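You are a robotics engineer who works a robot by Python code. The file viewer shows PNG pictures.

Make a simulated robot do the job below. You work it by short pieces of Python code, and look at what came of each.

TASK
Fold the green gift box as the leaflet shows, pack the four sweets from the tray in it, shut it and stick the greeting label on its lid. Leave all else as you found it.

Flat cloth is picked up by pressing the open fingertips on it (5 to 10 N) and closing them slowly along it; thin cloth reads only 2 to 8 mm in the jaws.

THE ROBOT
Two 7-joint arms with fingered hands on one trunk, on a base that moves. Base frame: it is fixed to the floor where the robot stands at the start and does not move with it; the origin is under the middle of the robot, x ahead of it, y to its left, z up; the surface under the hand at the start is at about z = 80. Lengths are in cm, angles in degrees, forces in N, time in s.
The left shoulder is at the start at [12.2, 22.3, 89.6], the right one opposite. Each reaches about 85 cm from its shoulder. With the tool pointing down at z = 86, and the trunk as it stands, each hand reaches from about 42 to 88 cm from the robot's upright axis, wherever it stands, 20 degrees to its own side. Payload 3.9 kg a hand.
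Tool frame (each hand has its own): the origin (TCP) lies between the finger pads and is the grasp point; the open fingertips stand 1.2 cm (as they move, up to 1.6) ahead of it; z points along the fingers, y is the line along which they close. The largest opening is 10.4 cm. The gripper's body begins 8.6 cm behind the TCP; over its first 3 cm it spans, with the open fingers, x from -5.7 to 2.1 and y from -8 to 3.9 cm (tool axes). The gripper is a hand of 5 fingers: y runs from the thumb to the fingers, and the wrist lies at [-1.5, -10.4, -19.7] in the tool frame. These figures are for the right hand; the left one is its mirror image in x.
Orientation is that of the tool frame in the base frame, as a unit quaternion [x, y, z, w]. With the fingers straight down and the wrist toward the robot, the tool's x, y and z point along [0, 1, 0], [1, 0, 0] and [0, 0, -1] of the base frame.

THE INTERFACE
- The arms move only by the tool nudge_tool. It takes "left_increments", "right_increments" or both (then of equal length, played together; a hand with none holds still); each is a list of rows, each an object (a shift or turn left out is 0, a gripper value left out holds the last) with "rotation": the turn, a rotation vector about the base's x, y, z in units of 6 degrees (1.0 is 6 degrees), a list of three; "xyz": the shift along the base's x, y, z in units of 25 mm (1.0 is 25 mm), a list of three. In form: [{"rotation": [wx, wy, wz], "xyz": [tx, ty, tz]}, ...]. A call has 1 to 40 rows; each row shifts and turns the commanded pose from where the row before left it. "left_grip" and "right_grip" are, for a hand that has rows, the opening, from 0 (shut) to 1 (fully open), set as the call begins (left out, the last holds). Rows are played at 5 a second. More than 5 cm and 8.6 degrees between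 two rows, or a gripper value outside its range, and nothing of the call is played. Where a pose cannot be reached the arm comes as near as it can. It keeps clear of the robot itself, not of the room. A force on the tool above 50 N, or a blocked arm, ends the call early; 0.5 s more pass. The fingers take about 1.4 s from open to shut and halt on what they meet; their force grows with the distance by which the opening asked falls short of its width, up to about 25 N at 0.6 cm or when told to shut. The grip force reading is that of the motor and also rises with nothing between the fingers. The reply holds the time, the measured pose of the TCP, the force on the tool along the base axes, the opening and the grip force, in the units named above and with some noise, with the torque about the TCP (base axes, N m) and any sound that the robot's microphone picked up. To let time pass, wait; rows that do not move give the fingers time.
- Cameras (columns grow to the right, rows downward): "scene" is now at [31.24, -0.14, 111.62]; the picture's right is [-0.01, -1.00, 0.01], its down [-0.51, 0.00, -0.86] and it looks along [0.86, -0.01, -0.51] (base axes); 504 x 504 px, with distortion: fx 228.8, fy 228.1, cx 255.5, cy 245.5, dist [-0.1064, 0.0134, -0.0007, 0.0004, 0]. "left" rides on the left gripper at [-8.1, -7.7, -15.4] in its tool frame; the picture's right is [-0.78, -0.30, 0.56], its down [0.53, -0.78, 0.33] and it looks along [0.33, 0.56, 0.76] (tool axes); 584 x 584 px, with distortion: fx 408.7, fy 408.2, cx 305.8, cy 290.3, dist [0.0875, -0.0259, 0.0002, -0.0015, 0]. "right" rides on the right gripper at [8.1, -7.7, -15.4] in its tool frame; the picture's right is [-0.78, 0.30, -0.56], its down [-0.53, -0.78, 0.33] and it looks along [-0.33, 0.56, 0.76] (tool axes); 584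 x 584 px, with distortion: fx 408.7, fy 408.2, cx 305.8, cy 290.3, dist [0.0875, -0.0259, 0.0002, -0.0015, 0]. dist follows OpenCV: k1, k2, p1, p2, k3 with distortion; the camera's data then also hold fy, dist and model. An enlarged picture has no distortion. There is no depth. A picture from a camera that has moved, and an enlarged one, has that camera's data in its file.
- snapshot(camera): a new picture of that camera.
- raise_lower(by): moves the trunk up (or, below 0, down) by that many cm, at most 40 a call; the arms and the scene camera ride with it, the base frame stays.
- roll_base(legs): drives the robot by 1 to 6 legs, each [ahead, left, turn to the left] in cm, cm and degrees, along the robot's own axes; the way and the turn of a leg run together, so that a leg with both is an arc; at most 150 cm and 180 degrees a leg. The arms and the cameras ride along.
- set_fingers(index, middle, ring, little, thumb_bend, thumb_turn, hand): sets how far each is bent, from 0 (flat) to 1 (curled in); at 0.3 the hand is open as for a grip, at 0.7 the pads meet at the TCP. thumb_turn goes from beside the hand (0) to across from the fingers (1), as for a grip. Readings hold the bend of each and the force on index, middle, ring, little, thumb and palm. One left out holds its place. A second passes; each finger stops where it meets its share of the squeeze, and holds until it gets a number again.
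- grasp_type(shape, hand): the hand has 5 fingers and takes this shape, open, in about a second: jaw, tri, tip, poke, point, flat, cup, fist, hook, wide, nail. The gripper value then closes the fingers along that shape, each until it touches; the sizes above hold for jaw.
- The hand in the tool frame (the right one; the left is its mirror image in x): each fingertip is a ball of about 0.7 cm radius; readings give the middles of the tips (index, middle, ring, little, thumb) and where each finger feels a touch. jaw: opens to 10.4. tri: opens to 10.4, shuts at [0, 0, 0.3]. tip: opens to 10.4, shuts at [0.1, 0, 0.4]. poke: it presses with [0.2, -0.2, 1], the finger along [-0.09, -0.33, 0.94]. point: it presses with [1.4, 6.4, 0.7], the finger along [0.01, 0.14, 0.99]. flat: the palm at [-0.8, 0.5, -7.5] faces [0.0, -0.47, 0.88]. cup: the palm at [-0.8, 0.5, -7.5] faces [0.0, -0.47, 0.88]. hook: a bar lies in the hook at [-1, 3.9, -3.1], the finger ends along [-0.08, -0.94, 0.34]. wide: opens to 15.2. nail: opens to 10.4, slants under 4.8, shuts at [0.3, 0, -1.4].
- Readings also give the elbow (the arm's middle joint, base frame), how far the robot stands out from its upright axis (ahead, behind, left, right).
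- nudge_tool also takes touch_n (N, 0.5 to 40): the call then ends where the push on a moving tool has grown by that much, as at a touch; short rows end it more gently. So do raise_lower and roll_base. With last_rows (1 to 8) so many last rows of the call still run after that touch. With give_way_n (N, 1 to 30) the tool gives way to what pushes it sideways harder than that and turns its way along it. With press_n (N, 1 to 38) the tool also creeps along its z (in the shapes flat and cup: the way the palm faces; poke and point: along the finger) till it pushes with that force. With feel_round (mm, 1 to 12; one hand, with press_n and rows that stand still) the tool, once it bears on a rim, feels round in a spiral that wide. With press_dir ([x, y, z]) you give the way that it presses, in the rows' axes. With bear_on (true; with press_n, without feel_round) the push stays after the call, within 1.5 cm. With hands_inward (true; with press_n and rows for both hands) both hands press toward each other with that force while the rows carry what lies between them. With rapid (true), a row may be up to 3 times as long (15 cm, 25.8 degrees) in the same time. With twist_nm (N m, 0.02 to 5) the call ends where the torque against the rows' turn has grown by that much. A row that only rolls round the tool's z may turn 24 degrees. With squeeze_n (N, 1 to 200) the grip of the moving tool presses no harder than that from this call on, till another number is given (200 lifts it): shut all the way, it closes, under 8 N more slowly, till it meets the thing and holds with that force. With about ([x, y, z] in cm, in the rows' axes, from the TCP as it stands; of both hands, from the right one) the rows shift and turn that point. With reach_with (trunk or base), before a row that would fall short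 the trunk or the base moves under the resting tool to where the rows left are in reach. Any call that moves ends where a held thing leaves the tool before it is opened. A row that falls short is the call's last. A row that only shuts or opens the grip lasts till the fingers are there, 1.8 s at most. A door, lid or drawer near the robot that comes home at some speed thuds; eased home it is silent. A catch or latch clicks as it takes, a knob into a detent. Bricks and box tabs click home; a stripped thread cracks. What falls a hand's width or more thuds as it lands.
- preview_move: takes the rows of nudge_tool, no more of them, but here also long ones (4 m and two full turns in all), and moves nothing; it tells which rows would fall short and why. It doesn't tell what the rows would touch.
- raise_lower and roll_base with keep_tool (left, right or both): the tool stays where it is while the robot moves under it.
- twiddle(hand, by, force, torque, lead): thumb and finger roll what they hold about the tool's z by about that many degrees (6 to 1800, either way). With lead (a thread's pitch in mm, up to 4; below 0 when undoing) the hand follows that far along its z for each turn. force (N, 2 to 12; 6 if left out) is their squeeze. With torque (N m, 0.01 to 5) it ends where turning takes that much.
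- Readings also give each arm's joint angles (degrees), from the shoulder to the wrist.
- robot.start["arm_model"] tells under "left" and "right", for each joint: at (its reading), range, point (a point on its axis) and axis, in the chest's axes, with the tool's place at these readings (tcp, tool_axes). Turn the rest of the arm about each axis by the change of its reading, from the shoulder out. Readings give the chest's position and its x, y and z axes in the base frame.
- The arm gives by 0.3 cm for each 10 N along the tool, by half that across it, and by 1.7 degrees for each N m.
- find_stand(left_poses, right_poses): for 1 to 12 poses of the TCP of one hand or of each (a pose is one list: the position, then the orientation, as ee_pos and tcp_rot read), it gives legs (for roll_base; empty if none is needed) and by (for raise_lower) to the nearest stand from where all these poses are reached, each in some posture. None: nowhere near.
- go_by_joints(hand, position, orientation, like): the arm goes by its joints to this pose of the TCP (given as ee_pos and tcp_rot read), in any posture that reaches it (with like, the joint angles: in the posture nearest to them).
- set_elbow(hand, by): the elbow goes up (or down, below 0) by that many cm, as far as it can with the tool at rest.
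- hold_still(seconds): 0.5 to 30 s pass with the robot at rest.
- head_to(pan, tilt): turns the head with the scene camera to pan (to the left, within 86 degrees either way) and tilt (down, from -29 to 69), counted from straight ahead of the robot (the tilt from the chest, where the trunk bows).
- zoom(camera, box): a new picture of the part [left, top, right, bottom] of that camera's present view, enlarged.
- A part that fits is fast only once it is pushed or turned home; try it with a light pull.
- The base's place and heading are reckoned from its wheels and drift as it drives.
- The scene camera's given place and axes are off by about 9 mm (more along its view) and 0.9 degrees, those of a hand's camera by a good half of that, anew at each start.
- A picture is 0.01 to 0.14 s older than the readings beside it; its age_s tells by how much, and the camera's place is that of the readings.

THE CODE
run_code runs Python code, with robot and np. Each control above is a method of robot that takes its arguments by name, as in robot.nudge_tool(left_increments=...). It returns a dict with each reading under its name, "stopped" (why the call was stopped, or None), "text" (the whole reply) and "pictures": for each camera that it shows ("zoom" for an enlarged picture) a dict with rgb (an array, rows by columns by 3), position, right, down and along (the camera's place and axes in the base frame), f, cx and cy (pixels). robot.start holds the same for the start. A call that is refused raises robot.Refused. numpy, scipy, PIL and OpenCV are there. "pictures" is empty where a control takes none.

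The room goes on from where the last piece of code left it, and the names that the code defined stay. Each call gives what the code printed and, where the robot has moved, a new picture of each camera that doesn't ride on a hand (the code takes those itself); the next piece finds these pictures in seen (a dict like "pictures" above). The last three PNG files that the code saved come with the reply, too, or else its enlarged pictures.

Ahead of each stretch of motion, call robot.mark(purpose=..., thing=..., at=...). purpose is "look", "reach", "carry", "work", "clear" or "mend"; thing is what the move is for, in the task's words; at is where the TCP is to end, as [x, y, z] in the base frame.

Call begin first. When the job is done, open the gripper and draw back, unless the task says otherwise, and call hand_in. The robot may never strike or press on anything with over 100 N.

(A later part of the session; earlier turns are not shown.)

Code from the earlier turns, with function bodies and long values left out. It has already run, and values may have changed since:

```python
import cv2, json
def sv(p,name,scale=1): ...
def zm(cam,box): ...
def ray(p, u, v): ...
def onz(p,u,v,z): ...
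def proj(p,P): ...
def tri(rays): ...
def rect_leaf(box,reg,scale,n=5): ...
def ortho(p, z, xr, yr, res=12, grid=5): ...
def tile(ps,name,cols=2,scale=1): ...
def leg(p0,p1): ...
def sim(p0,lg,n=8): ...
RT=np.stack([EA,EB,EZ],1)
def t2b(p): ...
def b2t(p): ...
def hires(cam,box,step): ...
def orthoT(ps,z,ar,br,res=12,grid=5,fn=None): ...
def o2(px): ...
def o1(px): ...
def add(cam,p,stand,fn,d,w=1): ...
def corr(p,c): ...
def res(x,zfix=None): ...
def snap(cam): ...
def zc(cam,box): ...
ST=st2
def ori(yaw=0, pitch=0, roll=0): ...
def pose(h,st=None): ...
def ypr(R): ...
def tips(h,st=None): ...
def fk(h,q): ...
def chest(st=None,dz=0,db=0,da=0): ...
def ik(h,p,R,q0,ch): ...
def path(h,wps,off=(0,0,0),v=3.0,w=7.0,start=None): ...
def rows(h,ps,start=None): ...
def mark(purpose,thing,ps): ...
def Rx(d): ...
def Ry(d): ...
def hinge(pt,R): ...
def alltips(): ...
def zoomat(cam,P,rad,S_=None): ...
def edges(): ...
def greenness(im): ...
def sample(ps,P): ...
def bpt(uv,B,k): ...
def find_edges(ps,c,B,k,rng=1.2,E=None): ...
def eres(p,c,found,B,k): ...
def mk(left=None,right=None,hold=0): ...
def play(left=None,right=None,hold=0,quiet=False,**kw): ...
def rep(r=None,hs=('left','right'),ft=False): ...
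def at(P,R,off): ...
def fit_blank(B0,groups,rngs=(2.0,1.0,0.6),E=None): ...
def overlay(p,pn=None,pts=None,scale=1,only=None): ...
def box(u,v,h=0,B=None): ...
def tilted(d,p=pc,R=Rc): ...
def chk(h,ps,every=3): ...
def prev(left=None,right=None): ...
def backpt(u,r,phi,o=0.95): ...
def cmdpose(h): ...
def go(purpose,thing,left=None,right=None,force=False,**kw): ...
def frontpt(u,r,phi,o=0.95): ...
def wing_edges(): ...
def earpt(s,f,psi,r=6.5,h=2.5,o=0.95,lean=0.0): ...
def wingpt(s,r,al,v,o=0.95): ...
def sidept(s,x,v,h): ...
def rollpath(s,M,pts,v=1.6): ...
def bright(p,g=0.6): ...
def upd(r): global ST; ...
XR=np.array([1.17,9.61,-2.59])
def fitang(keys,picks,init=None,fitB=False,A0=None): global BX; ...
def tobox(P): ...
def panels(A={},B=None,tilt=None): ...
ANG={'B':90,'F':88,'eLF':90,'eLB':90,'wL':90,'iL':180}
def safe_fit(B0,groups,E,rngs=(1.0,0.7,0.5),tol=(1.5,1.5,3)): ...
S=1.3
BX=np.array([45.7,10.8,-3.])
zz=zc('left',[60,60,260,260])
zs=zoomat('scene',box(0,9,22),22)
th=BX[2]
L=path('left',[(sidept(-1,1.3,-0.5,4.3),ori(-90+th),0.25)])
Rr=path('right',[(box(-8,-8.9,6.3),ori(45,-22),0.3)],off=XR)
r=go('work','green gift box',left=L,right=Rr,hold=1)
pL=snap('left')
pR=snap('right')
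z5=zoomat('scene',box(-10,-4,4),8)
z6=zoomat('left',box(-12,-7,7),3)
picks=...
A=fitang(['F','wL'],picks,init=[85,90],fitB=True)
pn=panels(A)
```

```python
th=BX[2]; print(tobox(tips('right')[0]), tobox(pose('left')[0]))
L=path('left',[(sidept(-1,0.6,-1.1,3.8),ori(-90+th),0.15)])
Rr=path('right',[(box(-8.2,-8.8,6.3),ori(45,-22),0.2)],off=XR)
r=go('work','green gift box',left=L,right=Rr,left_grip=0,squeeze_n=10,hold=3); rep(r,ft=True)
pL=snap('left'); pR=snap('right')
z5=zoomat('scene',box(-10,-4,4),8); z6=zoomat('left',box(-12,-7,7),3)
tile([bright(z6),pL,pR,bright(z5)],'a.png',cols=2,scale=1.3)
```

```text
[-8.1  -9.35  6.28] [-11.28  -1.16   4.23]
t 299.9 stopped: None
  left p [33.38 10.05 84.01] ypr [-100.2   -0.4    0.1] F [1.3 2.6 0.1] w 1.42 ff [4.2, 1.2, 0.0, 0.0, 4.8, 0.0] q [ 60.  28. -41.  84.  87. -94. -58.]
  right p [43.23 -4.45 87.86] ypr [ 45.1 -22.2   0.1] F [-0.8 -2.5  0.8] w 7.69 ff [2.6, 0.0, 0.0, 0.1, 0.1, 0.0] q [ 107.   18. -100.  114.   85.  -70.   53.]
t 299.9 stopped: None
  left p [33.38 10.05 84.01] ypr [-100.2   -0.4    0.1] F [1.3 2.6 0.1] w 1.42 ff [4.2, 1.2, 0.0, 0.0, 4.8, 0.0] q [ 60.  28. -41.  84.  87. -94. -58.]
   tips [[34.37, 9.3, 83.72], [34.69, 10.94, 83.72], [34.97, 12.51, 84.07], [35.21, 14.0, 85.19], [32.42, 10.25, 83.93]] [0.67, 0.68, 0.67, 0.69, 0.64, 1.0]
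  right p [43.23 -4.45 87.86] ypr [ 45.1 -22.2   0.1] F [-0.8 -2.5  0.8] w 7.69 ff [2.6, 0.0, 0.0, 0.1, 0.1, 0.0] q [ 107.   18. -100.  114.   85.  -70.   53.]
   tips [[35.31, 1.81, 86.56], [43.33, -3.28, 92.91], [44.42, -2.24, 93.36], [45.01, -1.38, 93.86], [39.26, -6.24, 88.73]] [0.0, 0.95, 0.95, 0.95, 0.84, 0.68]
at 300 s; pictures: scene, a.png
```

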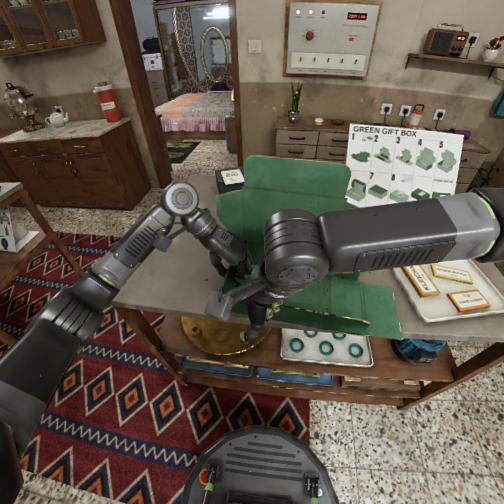

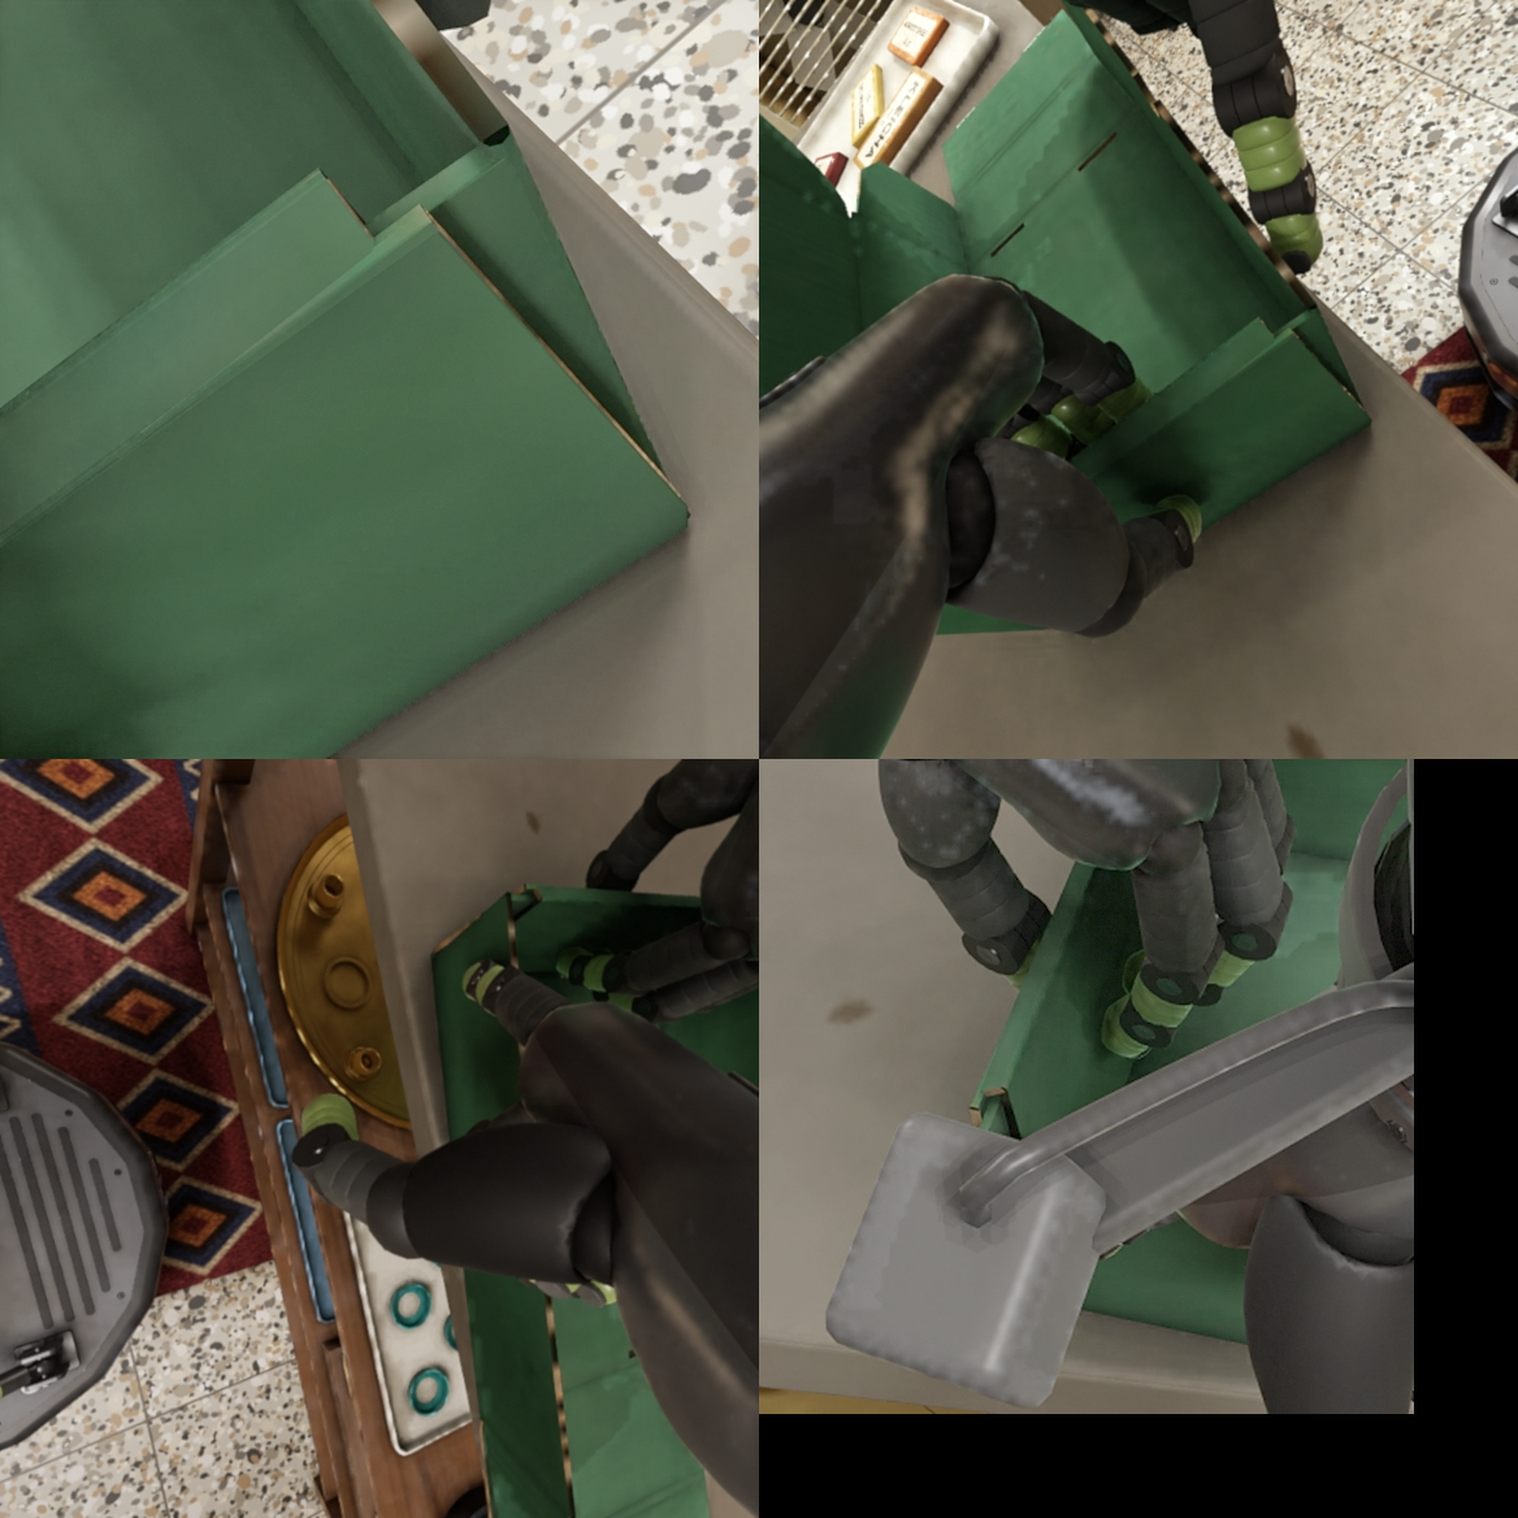

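```python
picks=[(pL,S,759,0,'sRB',2,(992,254)),(pL,S,759,0,'sRB',1,(1023,225)),(pL,S,759,0,'sRF',1,(1080,170)),(pL,S,759,0,'sRF',2,(1115,133)),(pL,S,759,0,'wL',1,(1290,332)),(pL,S,759,0,'F',3,(1314,305)),(pL,S,759,0,'wL',0,(1370,420)),
(pR,S,0,759,'F',3,(508,893)),(pR,S,0,759,'F',0,(434,956)),(pR,S,0,759,'wL',1,(524,888)),(z5,S,759,759,'wL',1,(972,1108))]
A=fitang(['F','wL'],picks,init=[85,90],fitB=True); A['iL']=178; th=BX[2]
print('tips in box',[tobox(t).round(2).tolist() for t in tips('left')], tobox(tips('right')[0]))
zr=zoomat('right',box(-12,-6,7),3.5); zs=zoomat('scene',box(-12,-6,8),3)
pn=panels(A)
tile([overlay(p,pn,None,1.3,only=['wL','iL','F']) for p in (bright(z6),bright(zr))]+[cv2.resize(bright(p)['rgb'],None,fx=1.3,fy=1.3) for p in (zs,zr)],'a.png',cols=2)
```

```text
{'F': 84.4, 'wL': 90.9} [45.62  9.91 -6.39] res [ 1.  2.  3.  1. 12.  2.  5. 14. 11.  7.  2.]
tips in box [[-11.11, -1.86, 3.47], [-10.97, -0.19, 3.47], [-10.86, 1.39, 3.82], [-10.8, 2.9, 4.94], [-13.16, -1.13, 3.68]] [-9.34 -9.2   6.31]
at 300 s; pictures: a.png
```

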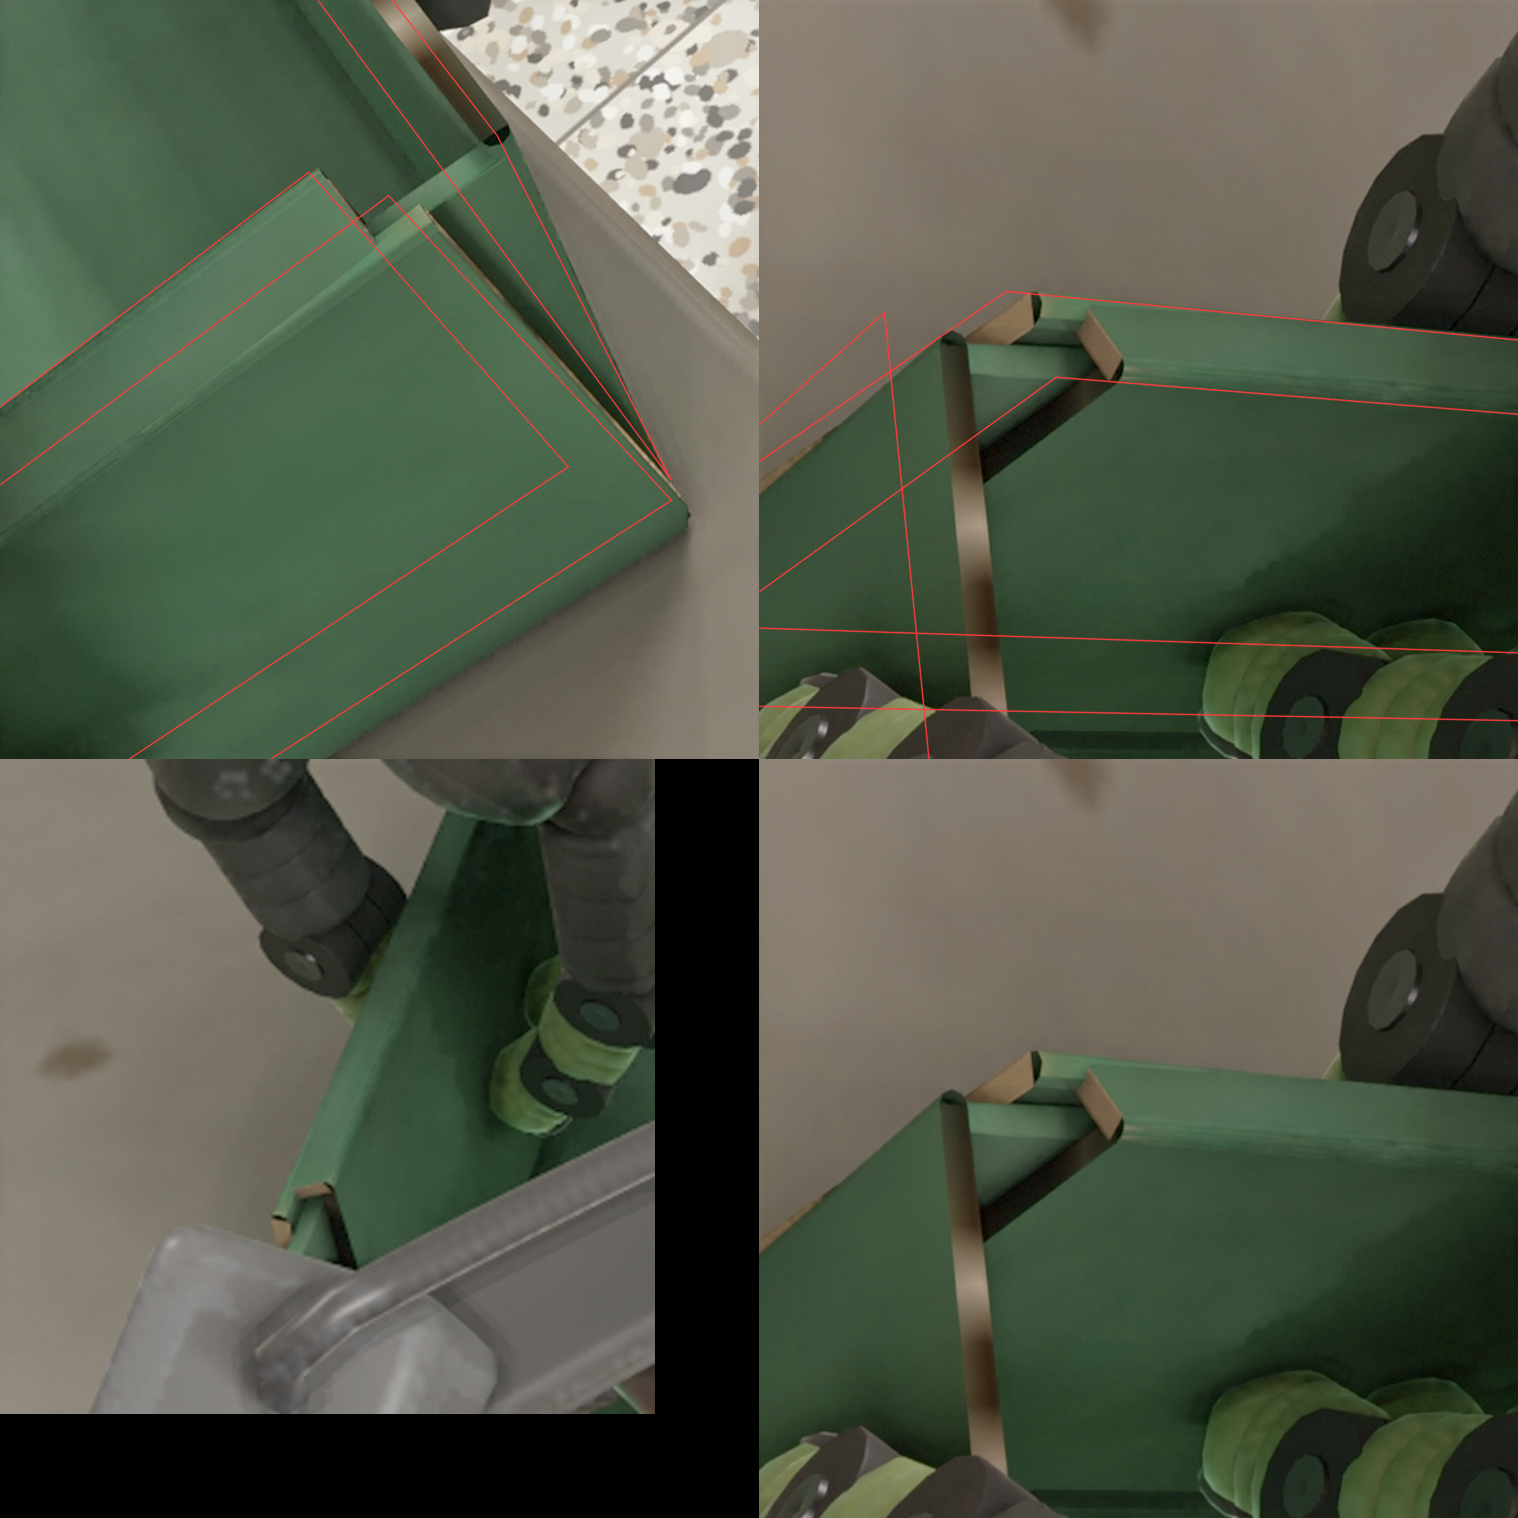

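```python
Rp=ori(38,-17)
Rr=path('right',[(box(-9.6,-9.7,8.2),ori(44,-21),1.5),(box(-10.3,-8.6,10.2),ori(42,-20),1.5),(box(-11.85,-5.7,10.0),Rp,1.5)],off=XR)
r=go('reach','green gift box',right=Rr)
Rr=path('right',[(box(-11.85,-5.7,8.5),Rp,0.3)],off=XR)
r=go('work','green gift box',right=Rr,touch_n=3); rep(r,ft=True)
print(tobox(tips('right')[0]))
pL=snap('left'); z6=zoomat('left',box(-12,-6,8),3); zr=zoomat('right',box(-12,-6,8),3.5); zs=zoomat('scene',box(-12,-6,8),5)
tile([bright(z6),pL,bright(zr),bright(zs)],'a.png',cols=2,scale=1.3)
```

```text
t 301.9 stopped: None
  right p [40.3  -1.45 90.75] ypr [ 38.1 -16.6  -0.2] F [0.  0.2 0. ] w 7.56 ff [0.0, 0.1, 0.0, 0.0, 0.0, 0.0] q [109.  15. -98. 110.  83. -71.  60.]
t 303.6 stopped: None
  right p [40.23 -1.51 89.16] ypr [ 37.6 -16.9  -0. ] F [ 0.7 -0.5  0.2] w 7.97 ff [0.3, 0.0, 0.0, 0.0, 0.0, 0.0] q [ 108.   15. -100.  110.   81.  -69.   61.]
t 303.6 stopped: None
  left p [33.38 10.07 84.17] ypr [-100.2   -0.3    0.2] F [1.  0.2 3.4] w 0.87 ff [5.3, 1.6, 0.1, 0.0, 6.6, 0.0] q [ 60.  28. -42.  84.  86. -94. -58.]
   tips [[34.25, 9.37, 83.88], [34.58, 10.94, 83.84], [34.76, 12.62, 84.28], [34.88, 14.14, 85.37], [32.28, 10.27, 83.97]] [0.69, 0.68, 0.69, 0.7, 0.67, 1.0]
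  right p [40.23 -1.51 89.16] ypr [ 37.6 -16.9  -0. ] F [ 0.7 -0.5  0.2] w 7.97 ff [0.3, 0.0, 0.0, 0.0, 0.0, 0.0] q [ 108.   15. -100.  110.   81.  -69.   61.]
   tips [[32.9, 6.04, 89.03], [40.77, -0.74, 94.26], [42.01, 0.11, 94.71], [42.73, 0.85, 95.22], [36.1, -2.89, 90.21]] [0.0, 0.95, 0.95, 0.95, 0.84, 0.68]
[-12.21  -5.27   8.78]
at 304 s; pictures: scene, a.png
```

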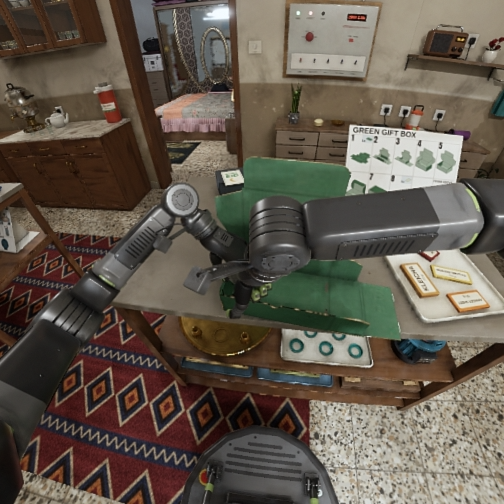

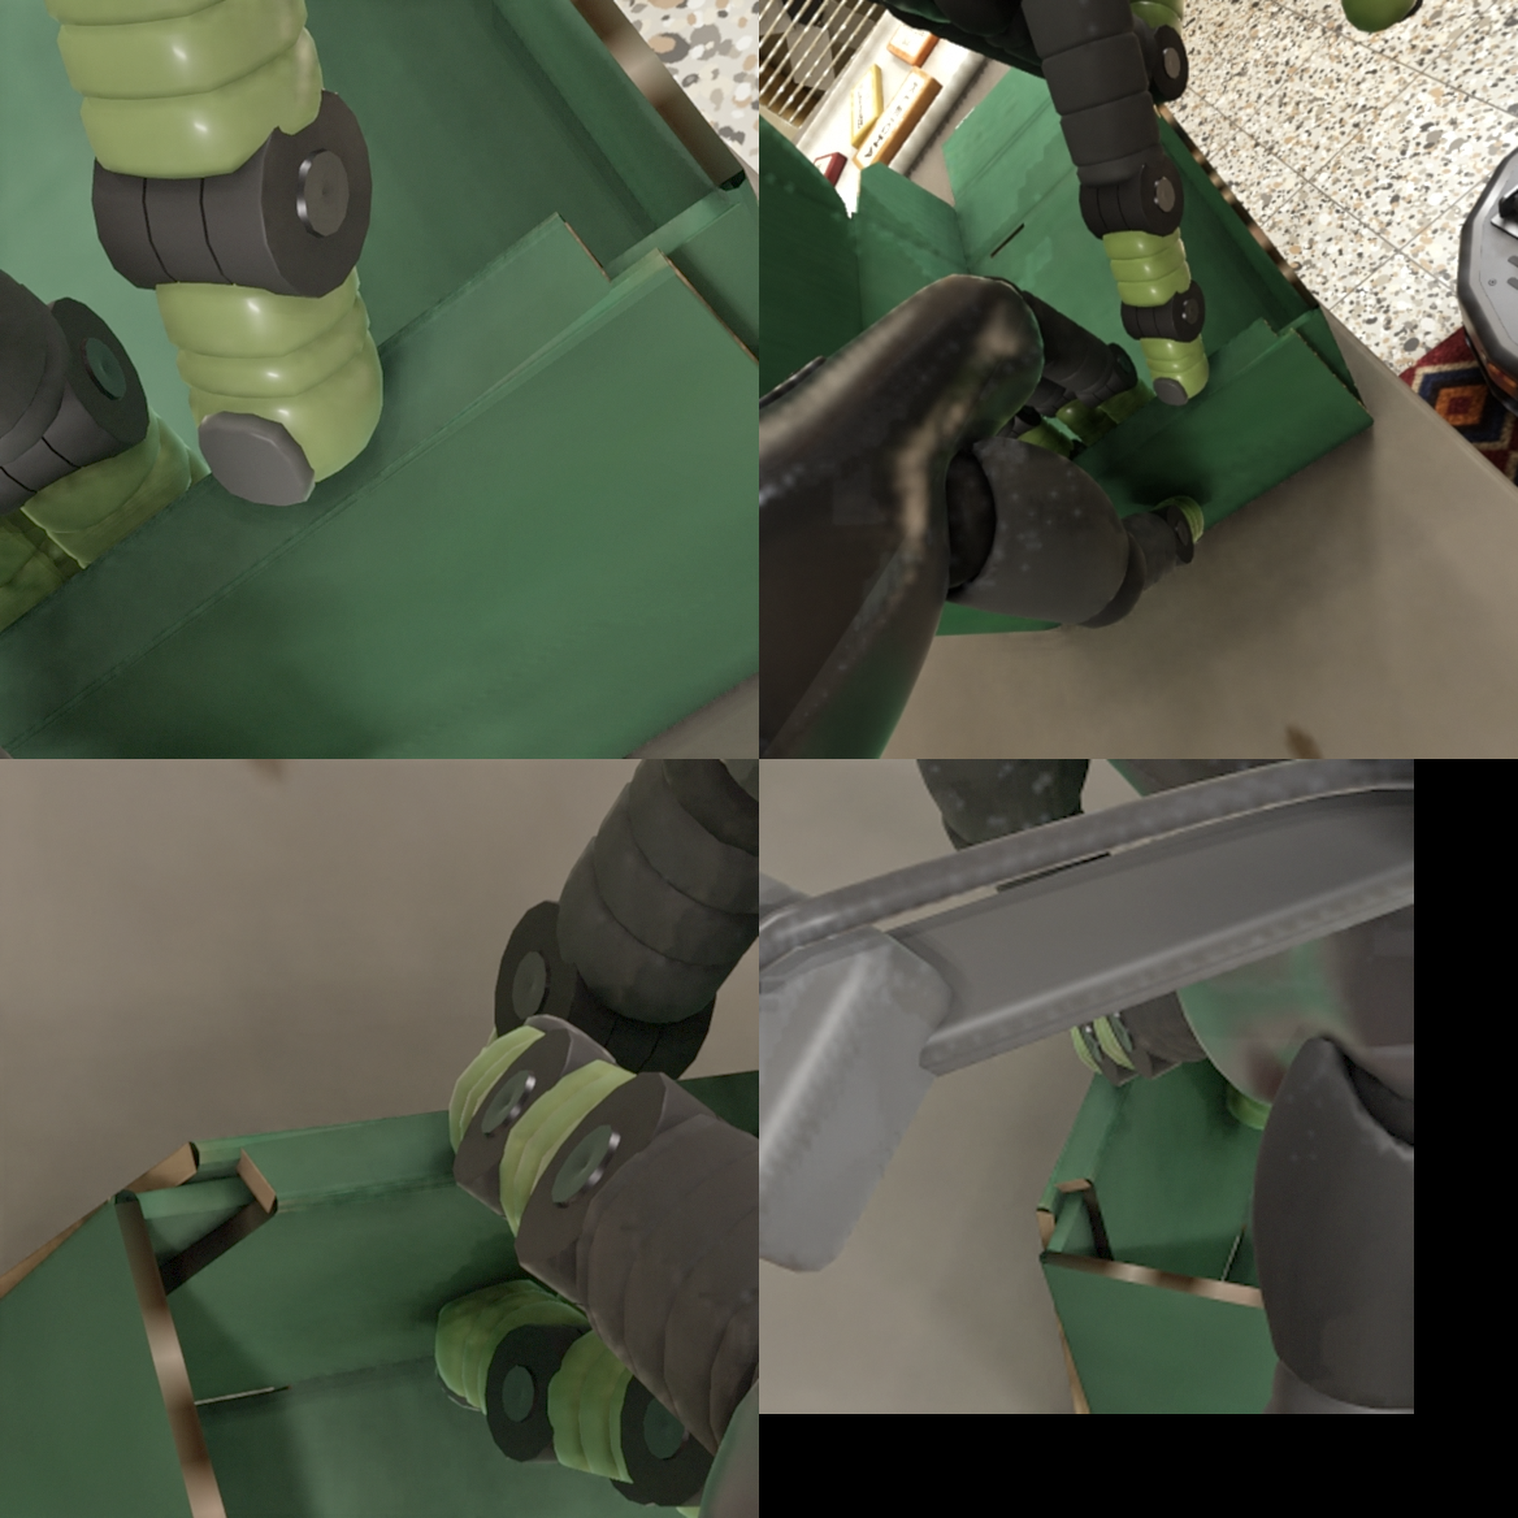

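```python
p,R=pose('right')
d=np.array([np.sin(np.radians(38)),-np.cos(np.radians(38)),0])*0.45
Rr=path('right',[(p+d,Rp,0.15)])
r=go('work','green gift box',right=Rr,hold=3,press_n=15,press_dir=[0,0,-1],squeeze_n=25); rep(r,ft=True)
print(tobox(tips('right')[0]), r.get('sound'), [k for k in r if 'sound' in k])
pL=snap('left'); z6=zoomat('left',box(-12,-6,8),3); zr=zoomat('right',box(-12,-6,8),3.5); zs=zoomat('scene',box(-12,-6,8),5)
tile([bright(z6),pL,bright(zr),bright(zs)],'a.png',cols=2,scale=1.3)
```

```text
t 305.4 stopped: None
  right p [40.28 -1.56 88.27] ypr [ 38.  -14.5   0.4] F [-0.7  1.7 11.6] w 7.87 ff [10.3, 0.0, 0.1, 0.0, 0.1, 0.1] q [ 106.   16. -101.  112.   77.  -67.   63.]
t 305.4 stopped: None
  left p [33.38 10.05 84.13] ypr [-100.3   -0.4    0.1] F [1.3 0.8 2.2] w 0.9 ff [5.5, 1.6, 0.7, 0.0, 7.1, 0.0] q [ 60.  28. -42.  84.  86. -94. -58.]
   tips [[34.24, 9.34, 83.84], [34.42, 10.88, 83.81], [34.62, 12.56, 84.06], [34.86, 14.13, 85.35], [32.35, 10.22, 83.92]] [0.7, 0.69, 0.7, 0.7, 0.67, 1.0]
  right p [40.28 -1.56 88.27] ypr [ 38.  -14.5   0.4] F [-0.7  1.7 11.6] w 7.87 ff [10.3, 0.0, 0.1, 0.0, 0.1, 0.1] q [ 106.   16. -101.  112.   77.  -67.   63.]
   tips [[32.7, 5.97, 88.81], [40.97, -0.93, 93.37], [42.22, -0.09, 93.81], [42.95, 0.64, 94.32], [36.04, -2.82, 89.39]] [0.0, 0.95, 0.95, 0.95, 0.86, 0.67]
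[-12.4   -5.35   8.56] None []
at 305 s; pictures: scene, a.png
```

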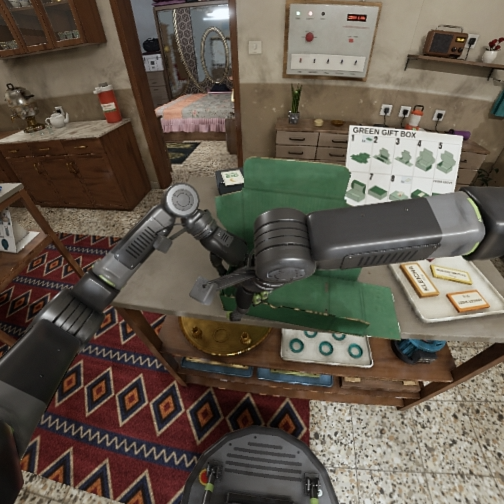

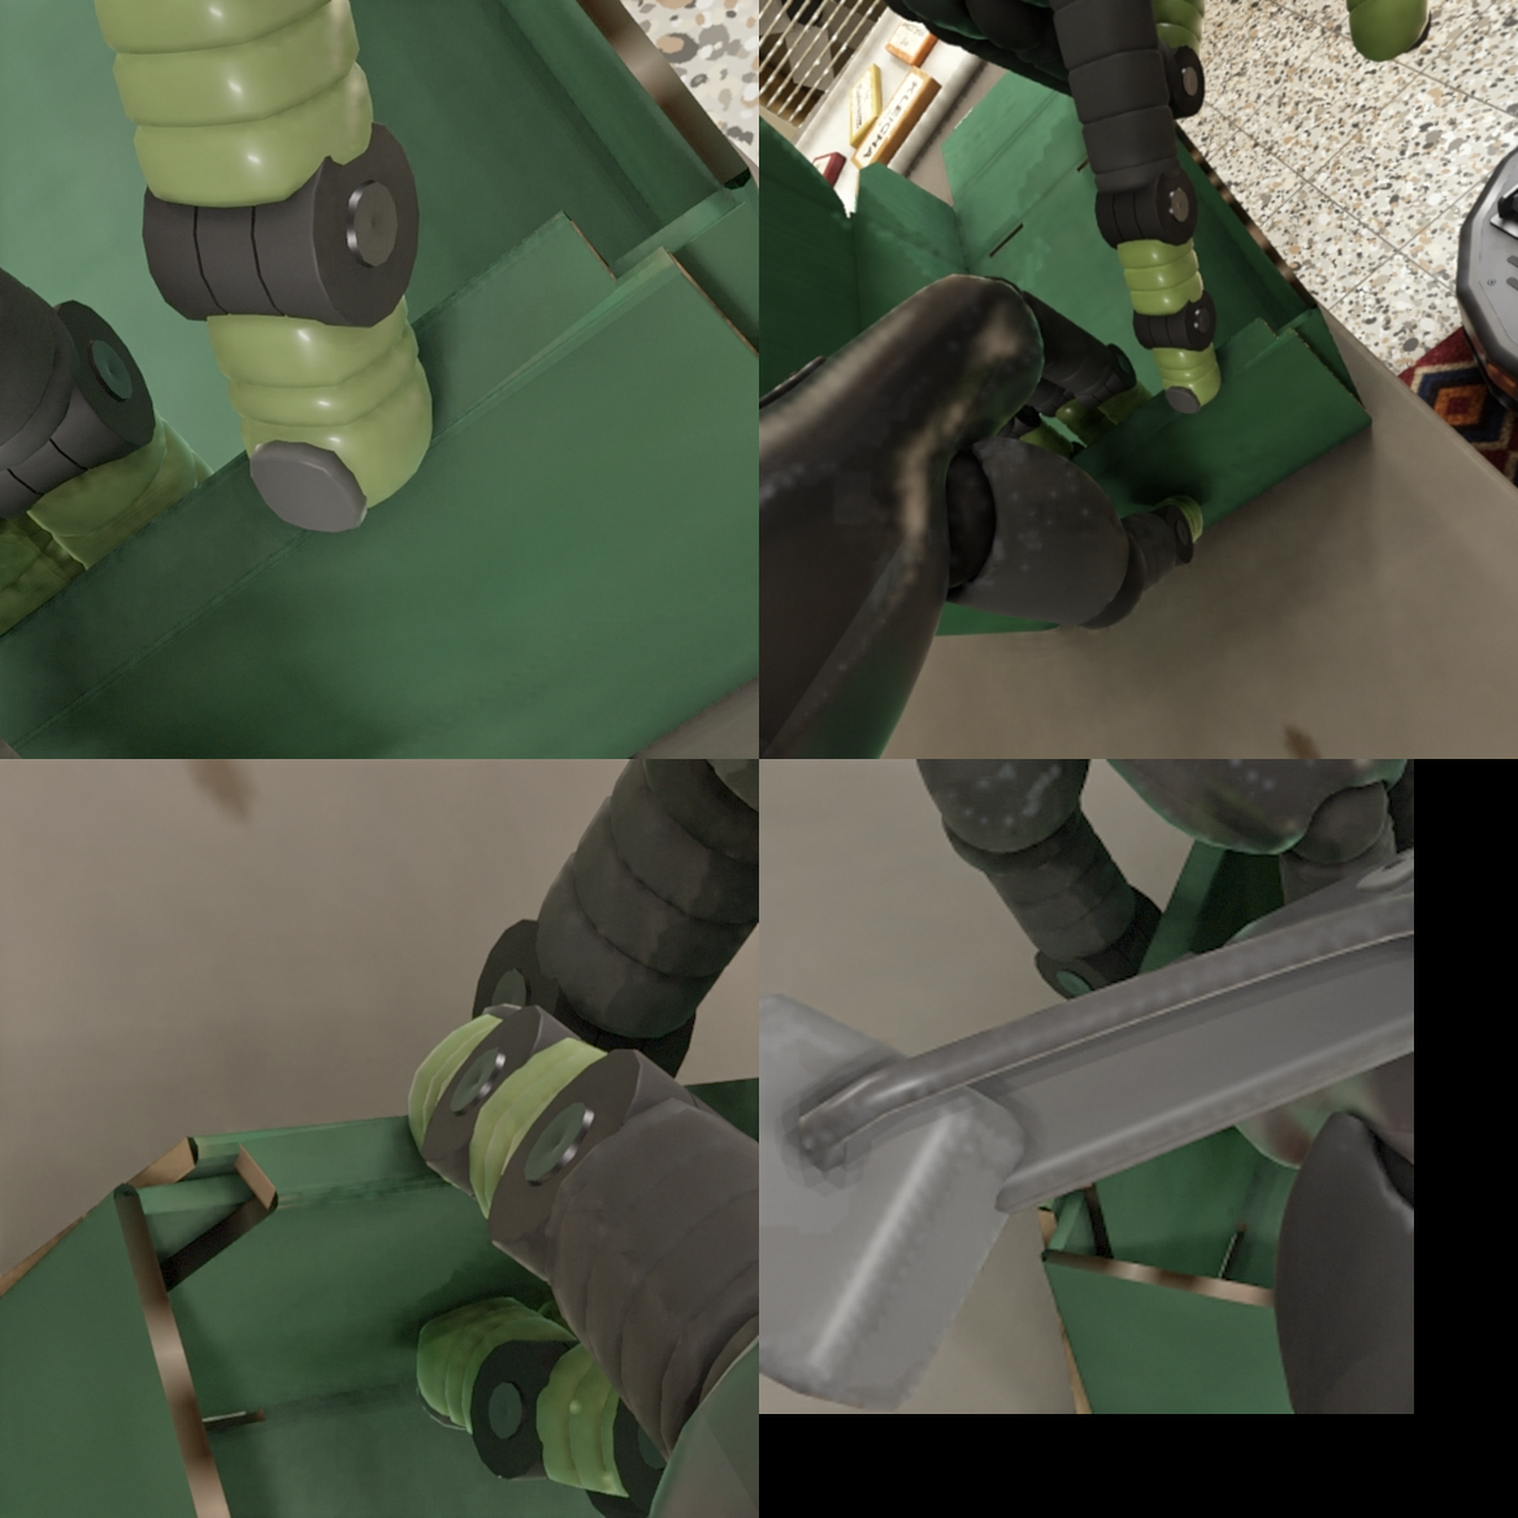

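```python
print(r['text']); print(list(r.keys()))
za=zoomat('right',box(-11.6,-4.2,0),2.2); zb=zoomat('scene',box(-11.6,-3.5,0),2.5)
zc1=zoomat('right',box(-11.6,4.2,0),3.5)
tile([bright(za,0.5),bright(zb,0.5),bright(zc1,0.5)],'a.png',cols=2,scale=1.3)
```

```text
t: 305.4
left_ee_pos: [70.84, -27.43, 84.13]
left_tcp_rot: [0.845, 0.535, -0.001, -0.003]
left_force: [1.5, 0.4, 2.2]
left_mean force: [0.69, 0.74, 1.67]
left_moment: [-0.02, 0.0, -0.03]
left_gripper_width: 0.9
left_finger_force: 10.4
left_shape: jaw
left_bend: [0.7, 0.69, 0.7, 0.7, 0.67, 1.0]
left_finger forces: [5.5, 1.6, 0.7, 0.0, 7.1, 0.0]
left_fingertips: [[-0.54, 0.98, 0.28], [1.0, 0.88, 0.32], [2.69, 0.77, 0.07], [4.28, 0.72, -1.22], [-0.02, -1.04, 0.22]]
left_touch: [[-0.54, 0.45, 0.23], [1.0, 0.34, 0.39], [2.74, 0.2, -0.01], -, [0.0, -0.5, 0.13]]
left_joint angles: [59.8, 28.4, -41.6, 84.0, 86.5, -94.0, -58.2]
left_elbow: [41.84, -39.74, 93.09]
right_ee_pos: [74.5, -40.43, 88.27]
right_tcp_rot: [-0.198, 0.972, -0.124, 0.022]
right_force: [-0.2, 1.8, 11.6]
right_mean force: [-1.35, 2.7, 10.01]
right_moment: [0.97, 0.56, 0.03]
right_gripper_width: 7.87
right_finger_force: 5.0
right_shape: fingers
right_bend: [0.0, 0.95, 0.95, 0.95, 0.86, 0.67]
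right_finger forces: [10.3, 0.0, 0.1, 0.0, 0.1, 0.1]
right_fingertips: [[1.34, 10.13, -3.16], [-0.9, -1.21, -4.96], [-2.4, -1.42, -5.37], [-3.42, -1.43, -5.9], [4.12, 1.29, -1.46]]
right_touch: [[1.07, 10.09, -2.71], -, -, -, -]
right_joint angles: [106.3, 15.6, -100.6, 111.8, 77.1, -67.4, 62.9]
right_elbow: [107.46, -49.34, 114.33]
right joints allow a turn about the tool's z of: [130.0, -160.0]
trunk travel left (down, up): [-21.4, 17.7]
robot x, y, heading: [70.02, -76.73, 75.4]
stands out: [56.8, 42.1, 44.8, 35.1]
chest position: [69.69, -78.7, 110.15]
chest axes: [[0.2508, 0.9635, -0.0933], [-0.9678, 0.2518, -0.0006], [0.0229, 0.0904, 0.9956]]
head pan, tilt: [6.0, 38.0]
['stopped', 'text', 't', 'left_ee_pos', 'left_tcp_rot', 'left_force', 'left_mean force', 'left_moment', 'left_gripper_width', 'left_finger_force', 'left_shape', 'left_bend', 'left_finger forces', 'left_fingertips', 'left_touch', 'left_joint angles', 'left_elbow', 'right_ee_pos', 'right_tcp_rot', 'right_force', 'right_mean force', 'right_moment', 'right_gripper_width', 'right_finger_force', 'right_shape', 'right_bend', 'right_finger forces', 'right_fingertips', 'right_touch', 'right_joint angles', 'right_elbow', "right joints allow a turn about the tool's z of", 'trunk travel left (down, up)', 'robot x, y, heading', 'stands out', 'chest position', 'chest axes', 'head pan, tilt', 'pictures']
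at 305 s; pictures: a.png
```

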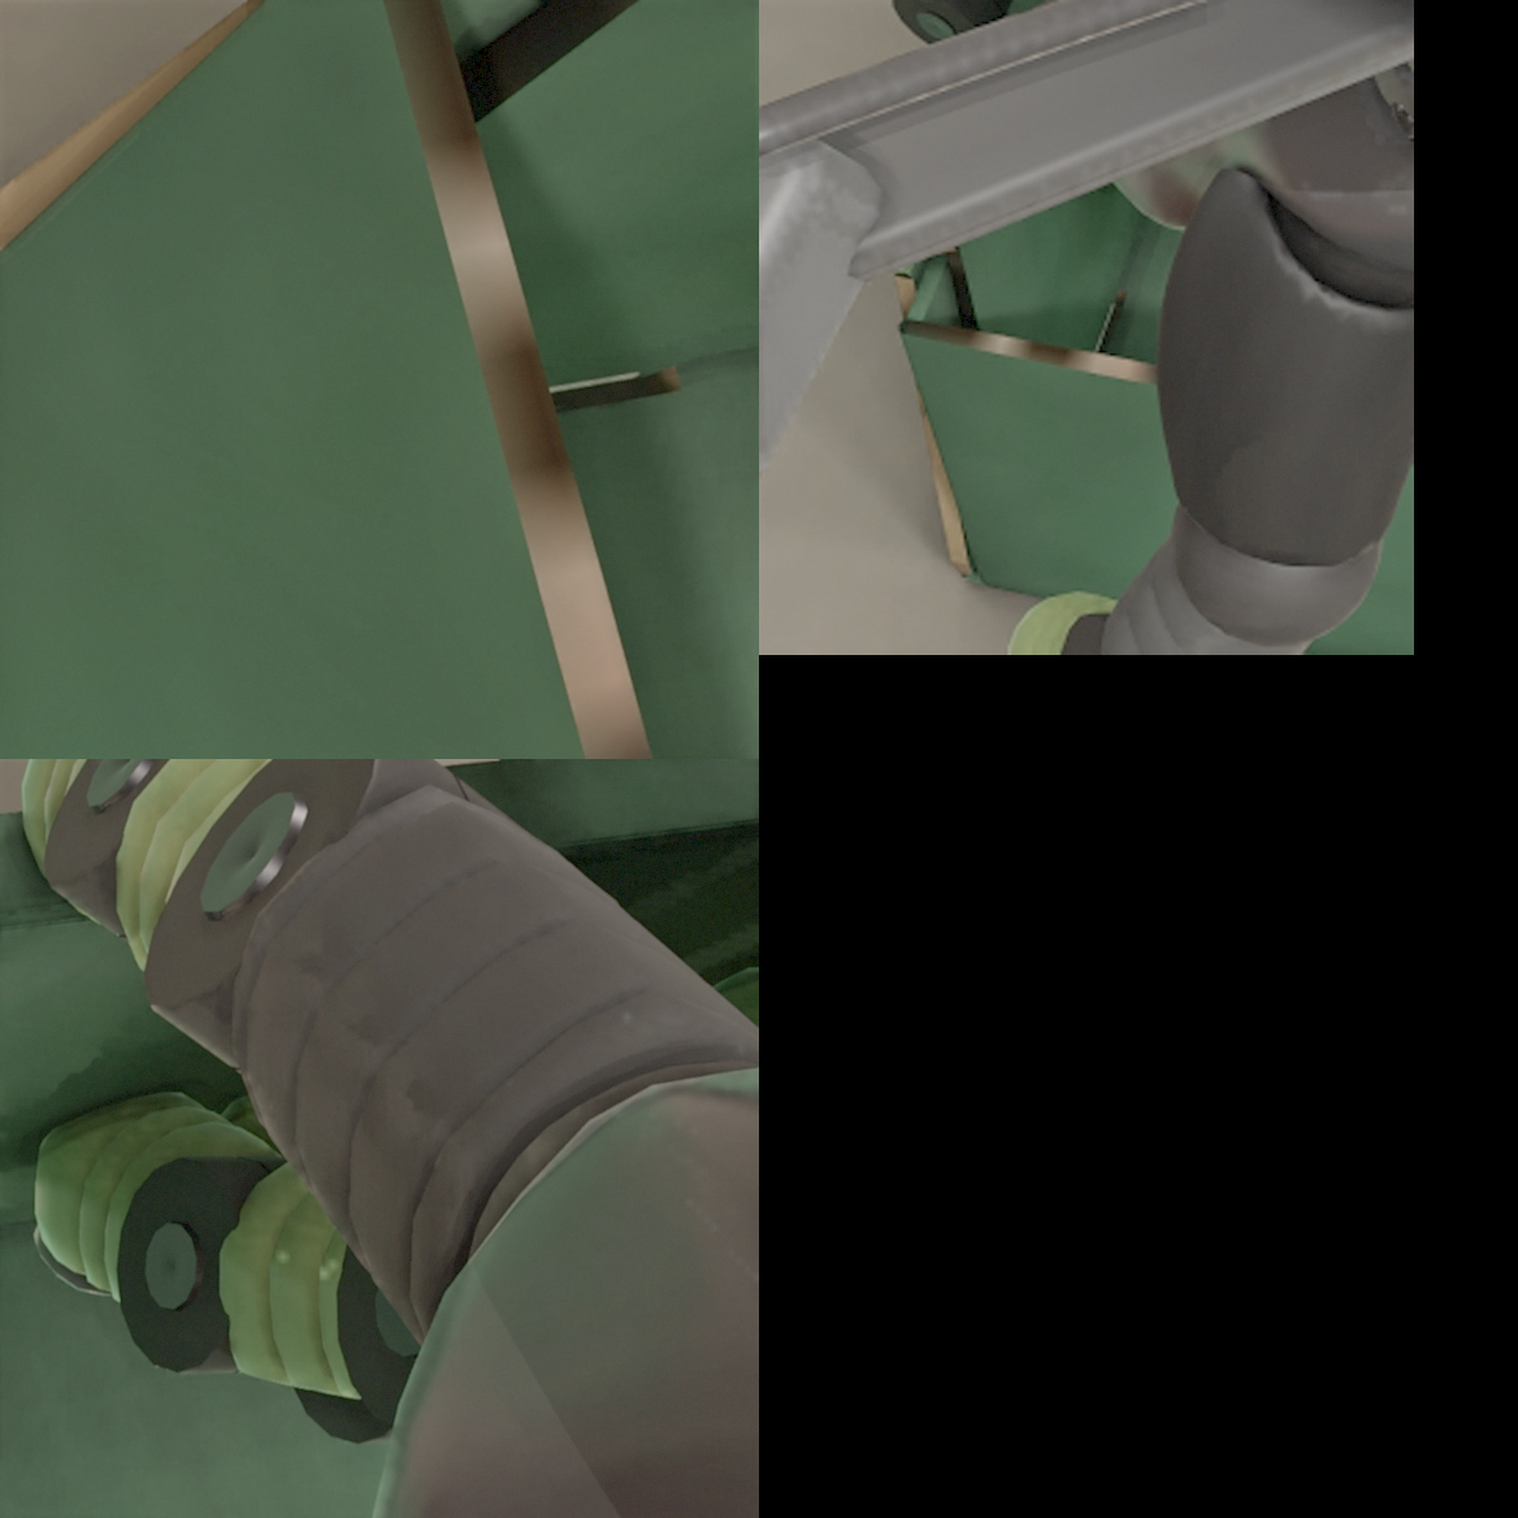

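```python
def raw(*segs):
    o=[]
    for d,n in segs: o+=[{'xyz':list((RT@np.array(d,float))/n/2.5),'rotation':[0,0,0]}]*n
    return o
print(RT@np.array([1,0,0]), t2b(np.array([1.,0,0]))-t2b(np.zeros(3)))
eu=np.array([np.cos(np.radians(th)),np.sin(np.radians(th)),0]); bk=np.array([np.sin(np.radians(38)),-np.cos(np.radians(38)),0])
robot.mark(purpose='work',thing='green gift box',at=list(t2b(pose('right')[0]+eu*0.4)))
r=upd(robot.nudge_tool(right_increments=raw(([0,0,0.6],2),(eu*0.45,2),([0,0,0],1)))); rep(r,['right']); print(tobox(tips('right')[0]))
```

```text
[ 0.97 -0.26  0.  ] [ 0.97 -0.26  0.  ]
t 306.9 stopped: None
  right p [40.81 -1.67 88.67] ypr [ 38.2 -15.4   0.4] F [-1.1  0.   7.9] w 7.61 ff [7.1, 0.0, 0.0, 0.0, 0.0, 0.0] q [ 107.   16. -100.  112.   78.  -68.   62.]
[-11.45  -5.61   8.45]
at 307 s; pictures: scene
```

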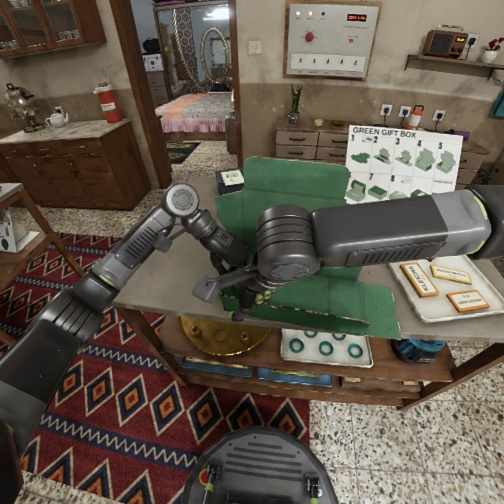

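```python
rep(ft=True); print(ST['right_touch'])
pL=snap('left'); z6=zoomat('left',box(-12,-6,8),3); zr=zoomat('right',box(-12,-6,8),3.5); zs=zoomat('scene',box(-12,-6,8),5)
tile([bright(z6),pL,bright(zr),bright(zs)],'a.png',cols=2,scale=1.3)
```

```text
t 306.9 stopped: None
  left p [33.39 10.04 84.15] ypr [-100.3   -0.4    0.1] F [ 1.3 -1.   2.6] w 0.7 ff [5.9, 1.7, 1.1, 0.0, 7.2, 0.0] q [ 60.  28. -42.  84.  86. -94. -58.]
   tips [[34.25, 9.34, 83.86], [34.41, 10.97, 83.67], [34.63, 12.55, 84.08], [34.87, 14.12, 85.37], [32.42, 10.18, 83.87]] [0.69, 0.68, 0.7, 0.7, 0.68, 1.0]
  right p [40.81 -1.67 88.67] ypr [ 38.2 -15.4   0.4] F [-1.1  0.   7.9] w 7.61 ff [7.1, 0.0, 0.0, 0.0, 0.0, 0.0] q [ 107.   16. -100.  112.   78.  -68.   62.]
   tips [[33.61, 5.61, 88.7], [41.45, -0.98, 93.77], [42.69, -0.12, 94.21], [43.41, 0.61, 94.72], [36.57, -2.94, 89.76]] [0.0, 0.95, 0.95, 0.95, 0.86, 0.67]
[[1.26, 10.47, -2.61], None, None, None, None]
at 307 s; pictures: a.png
```

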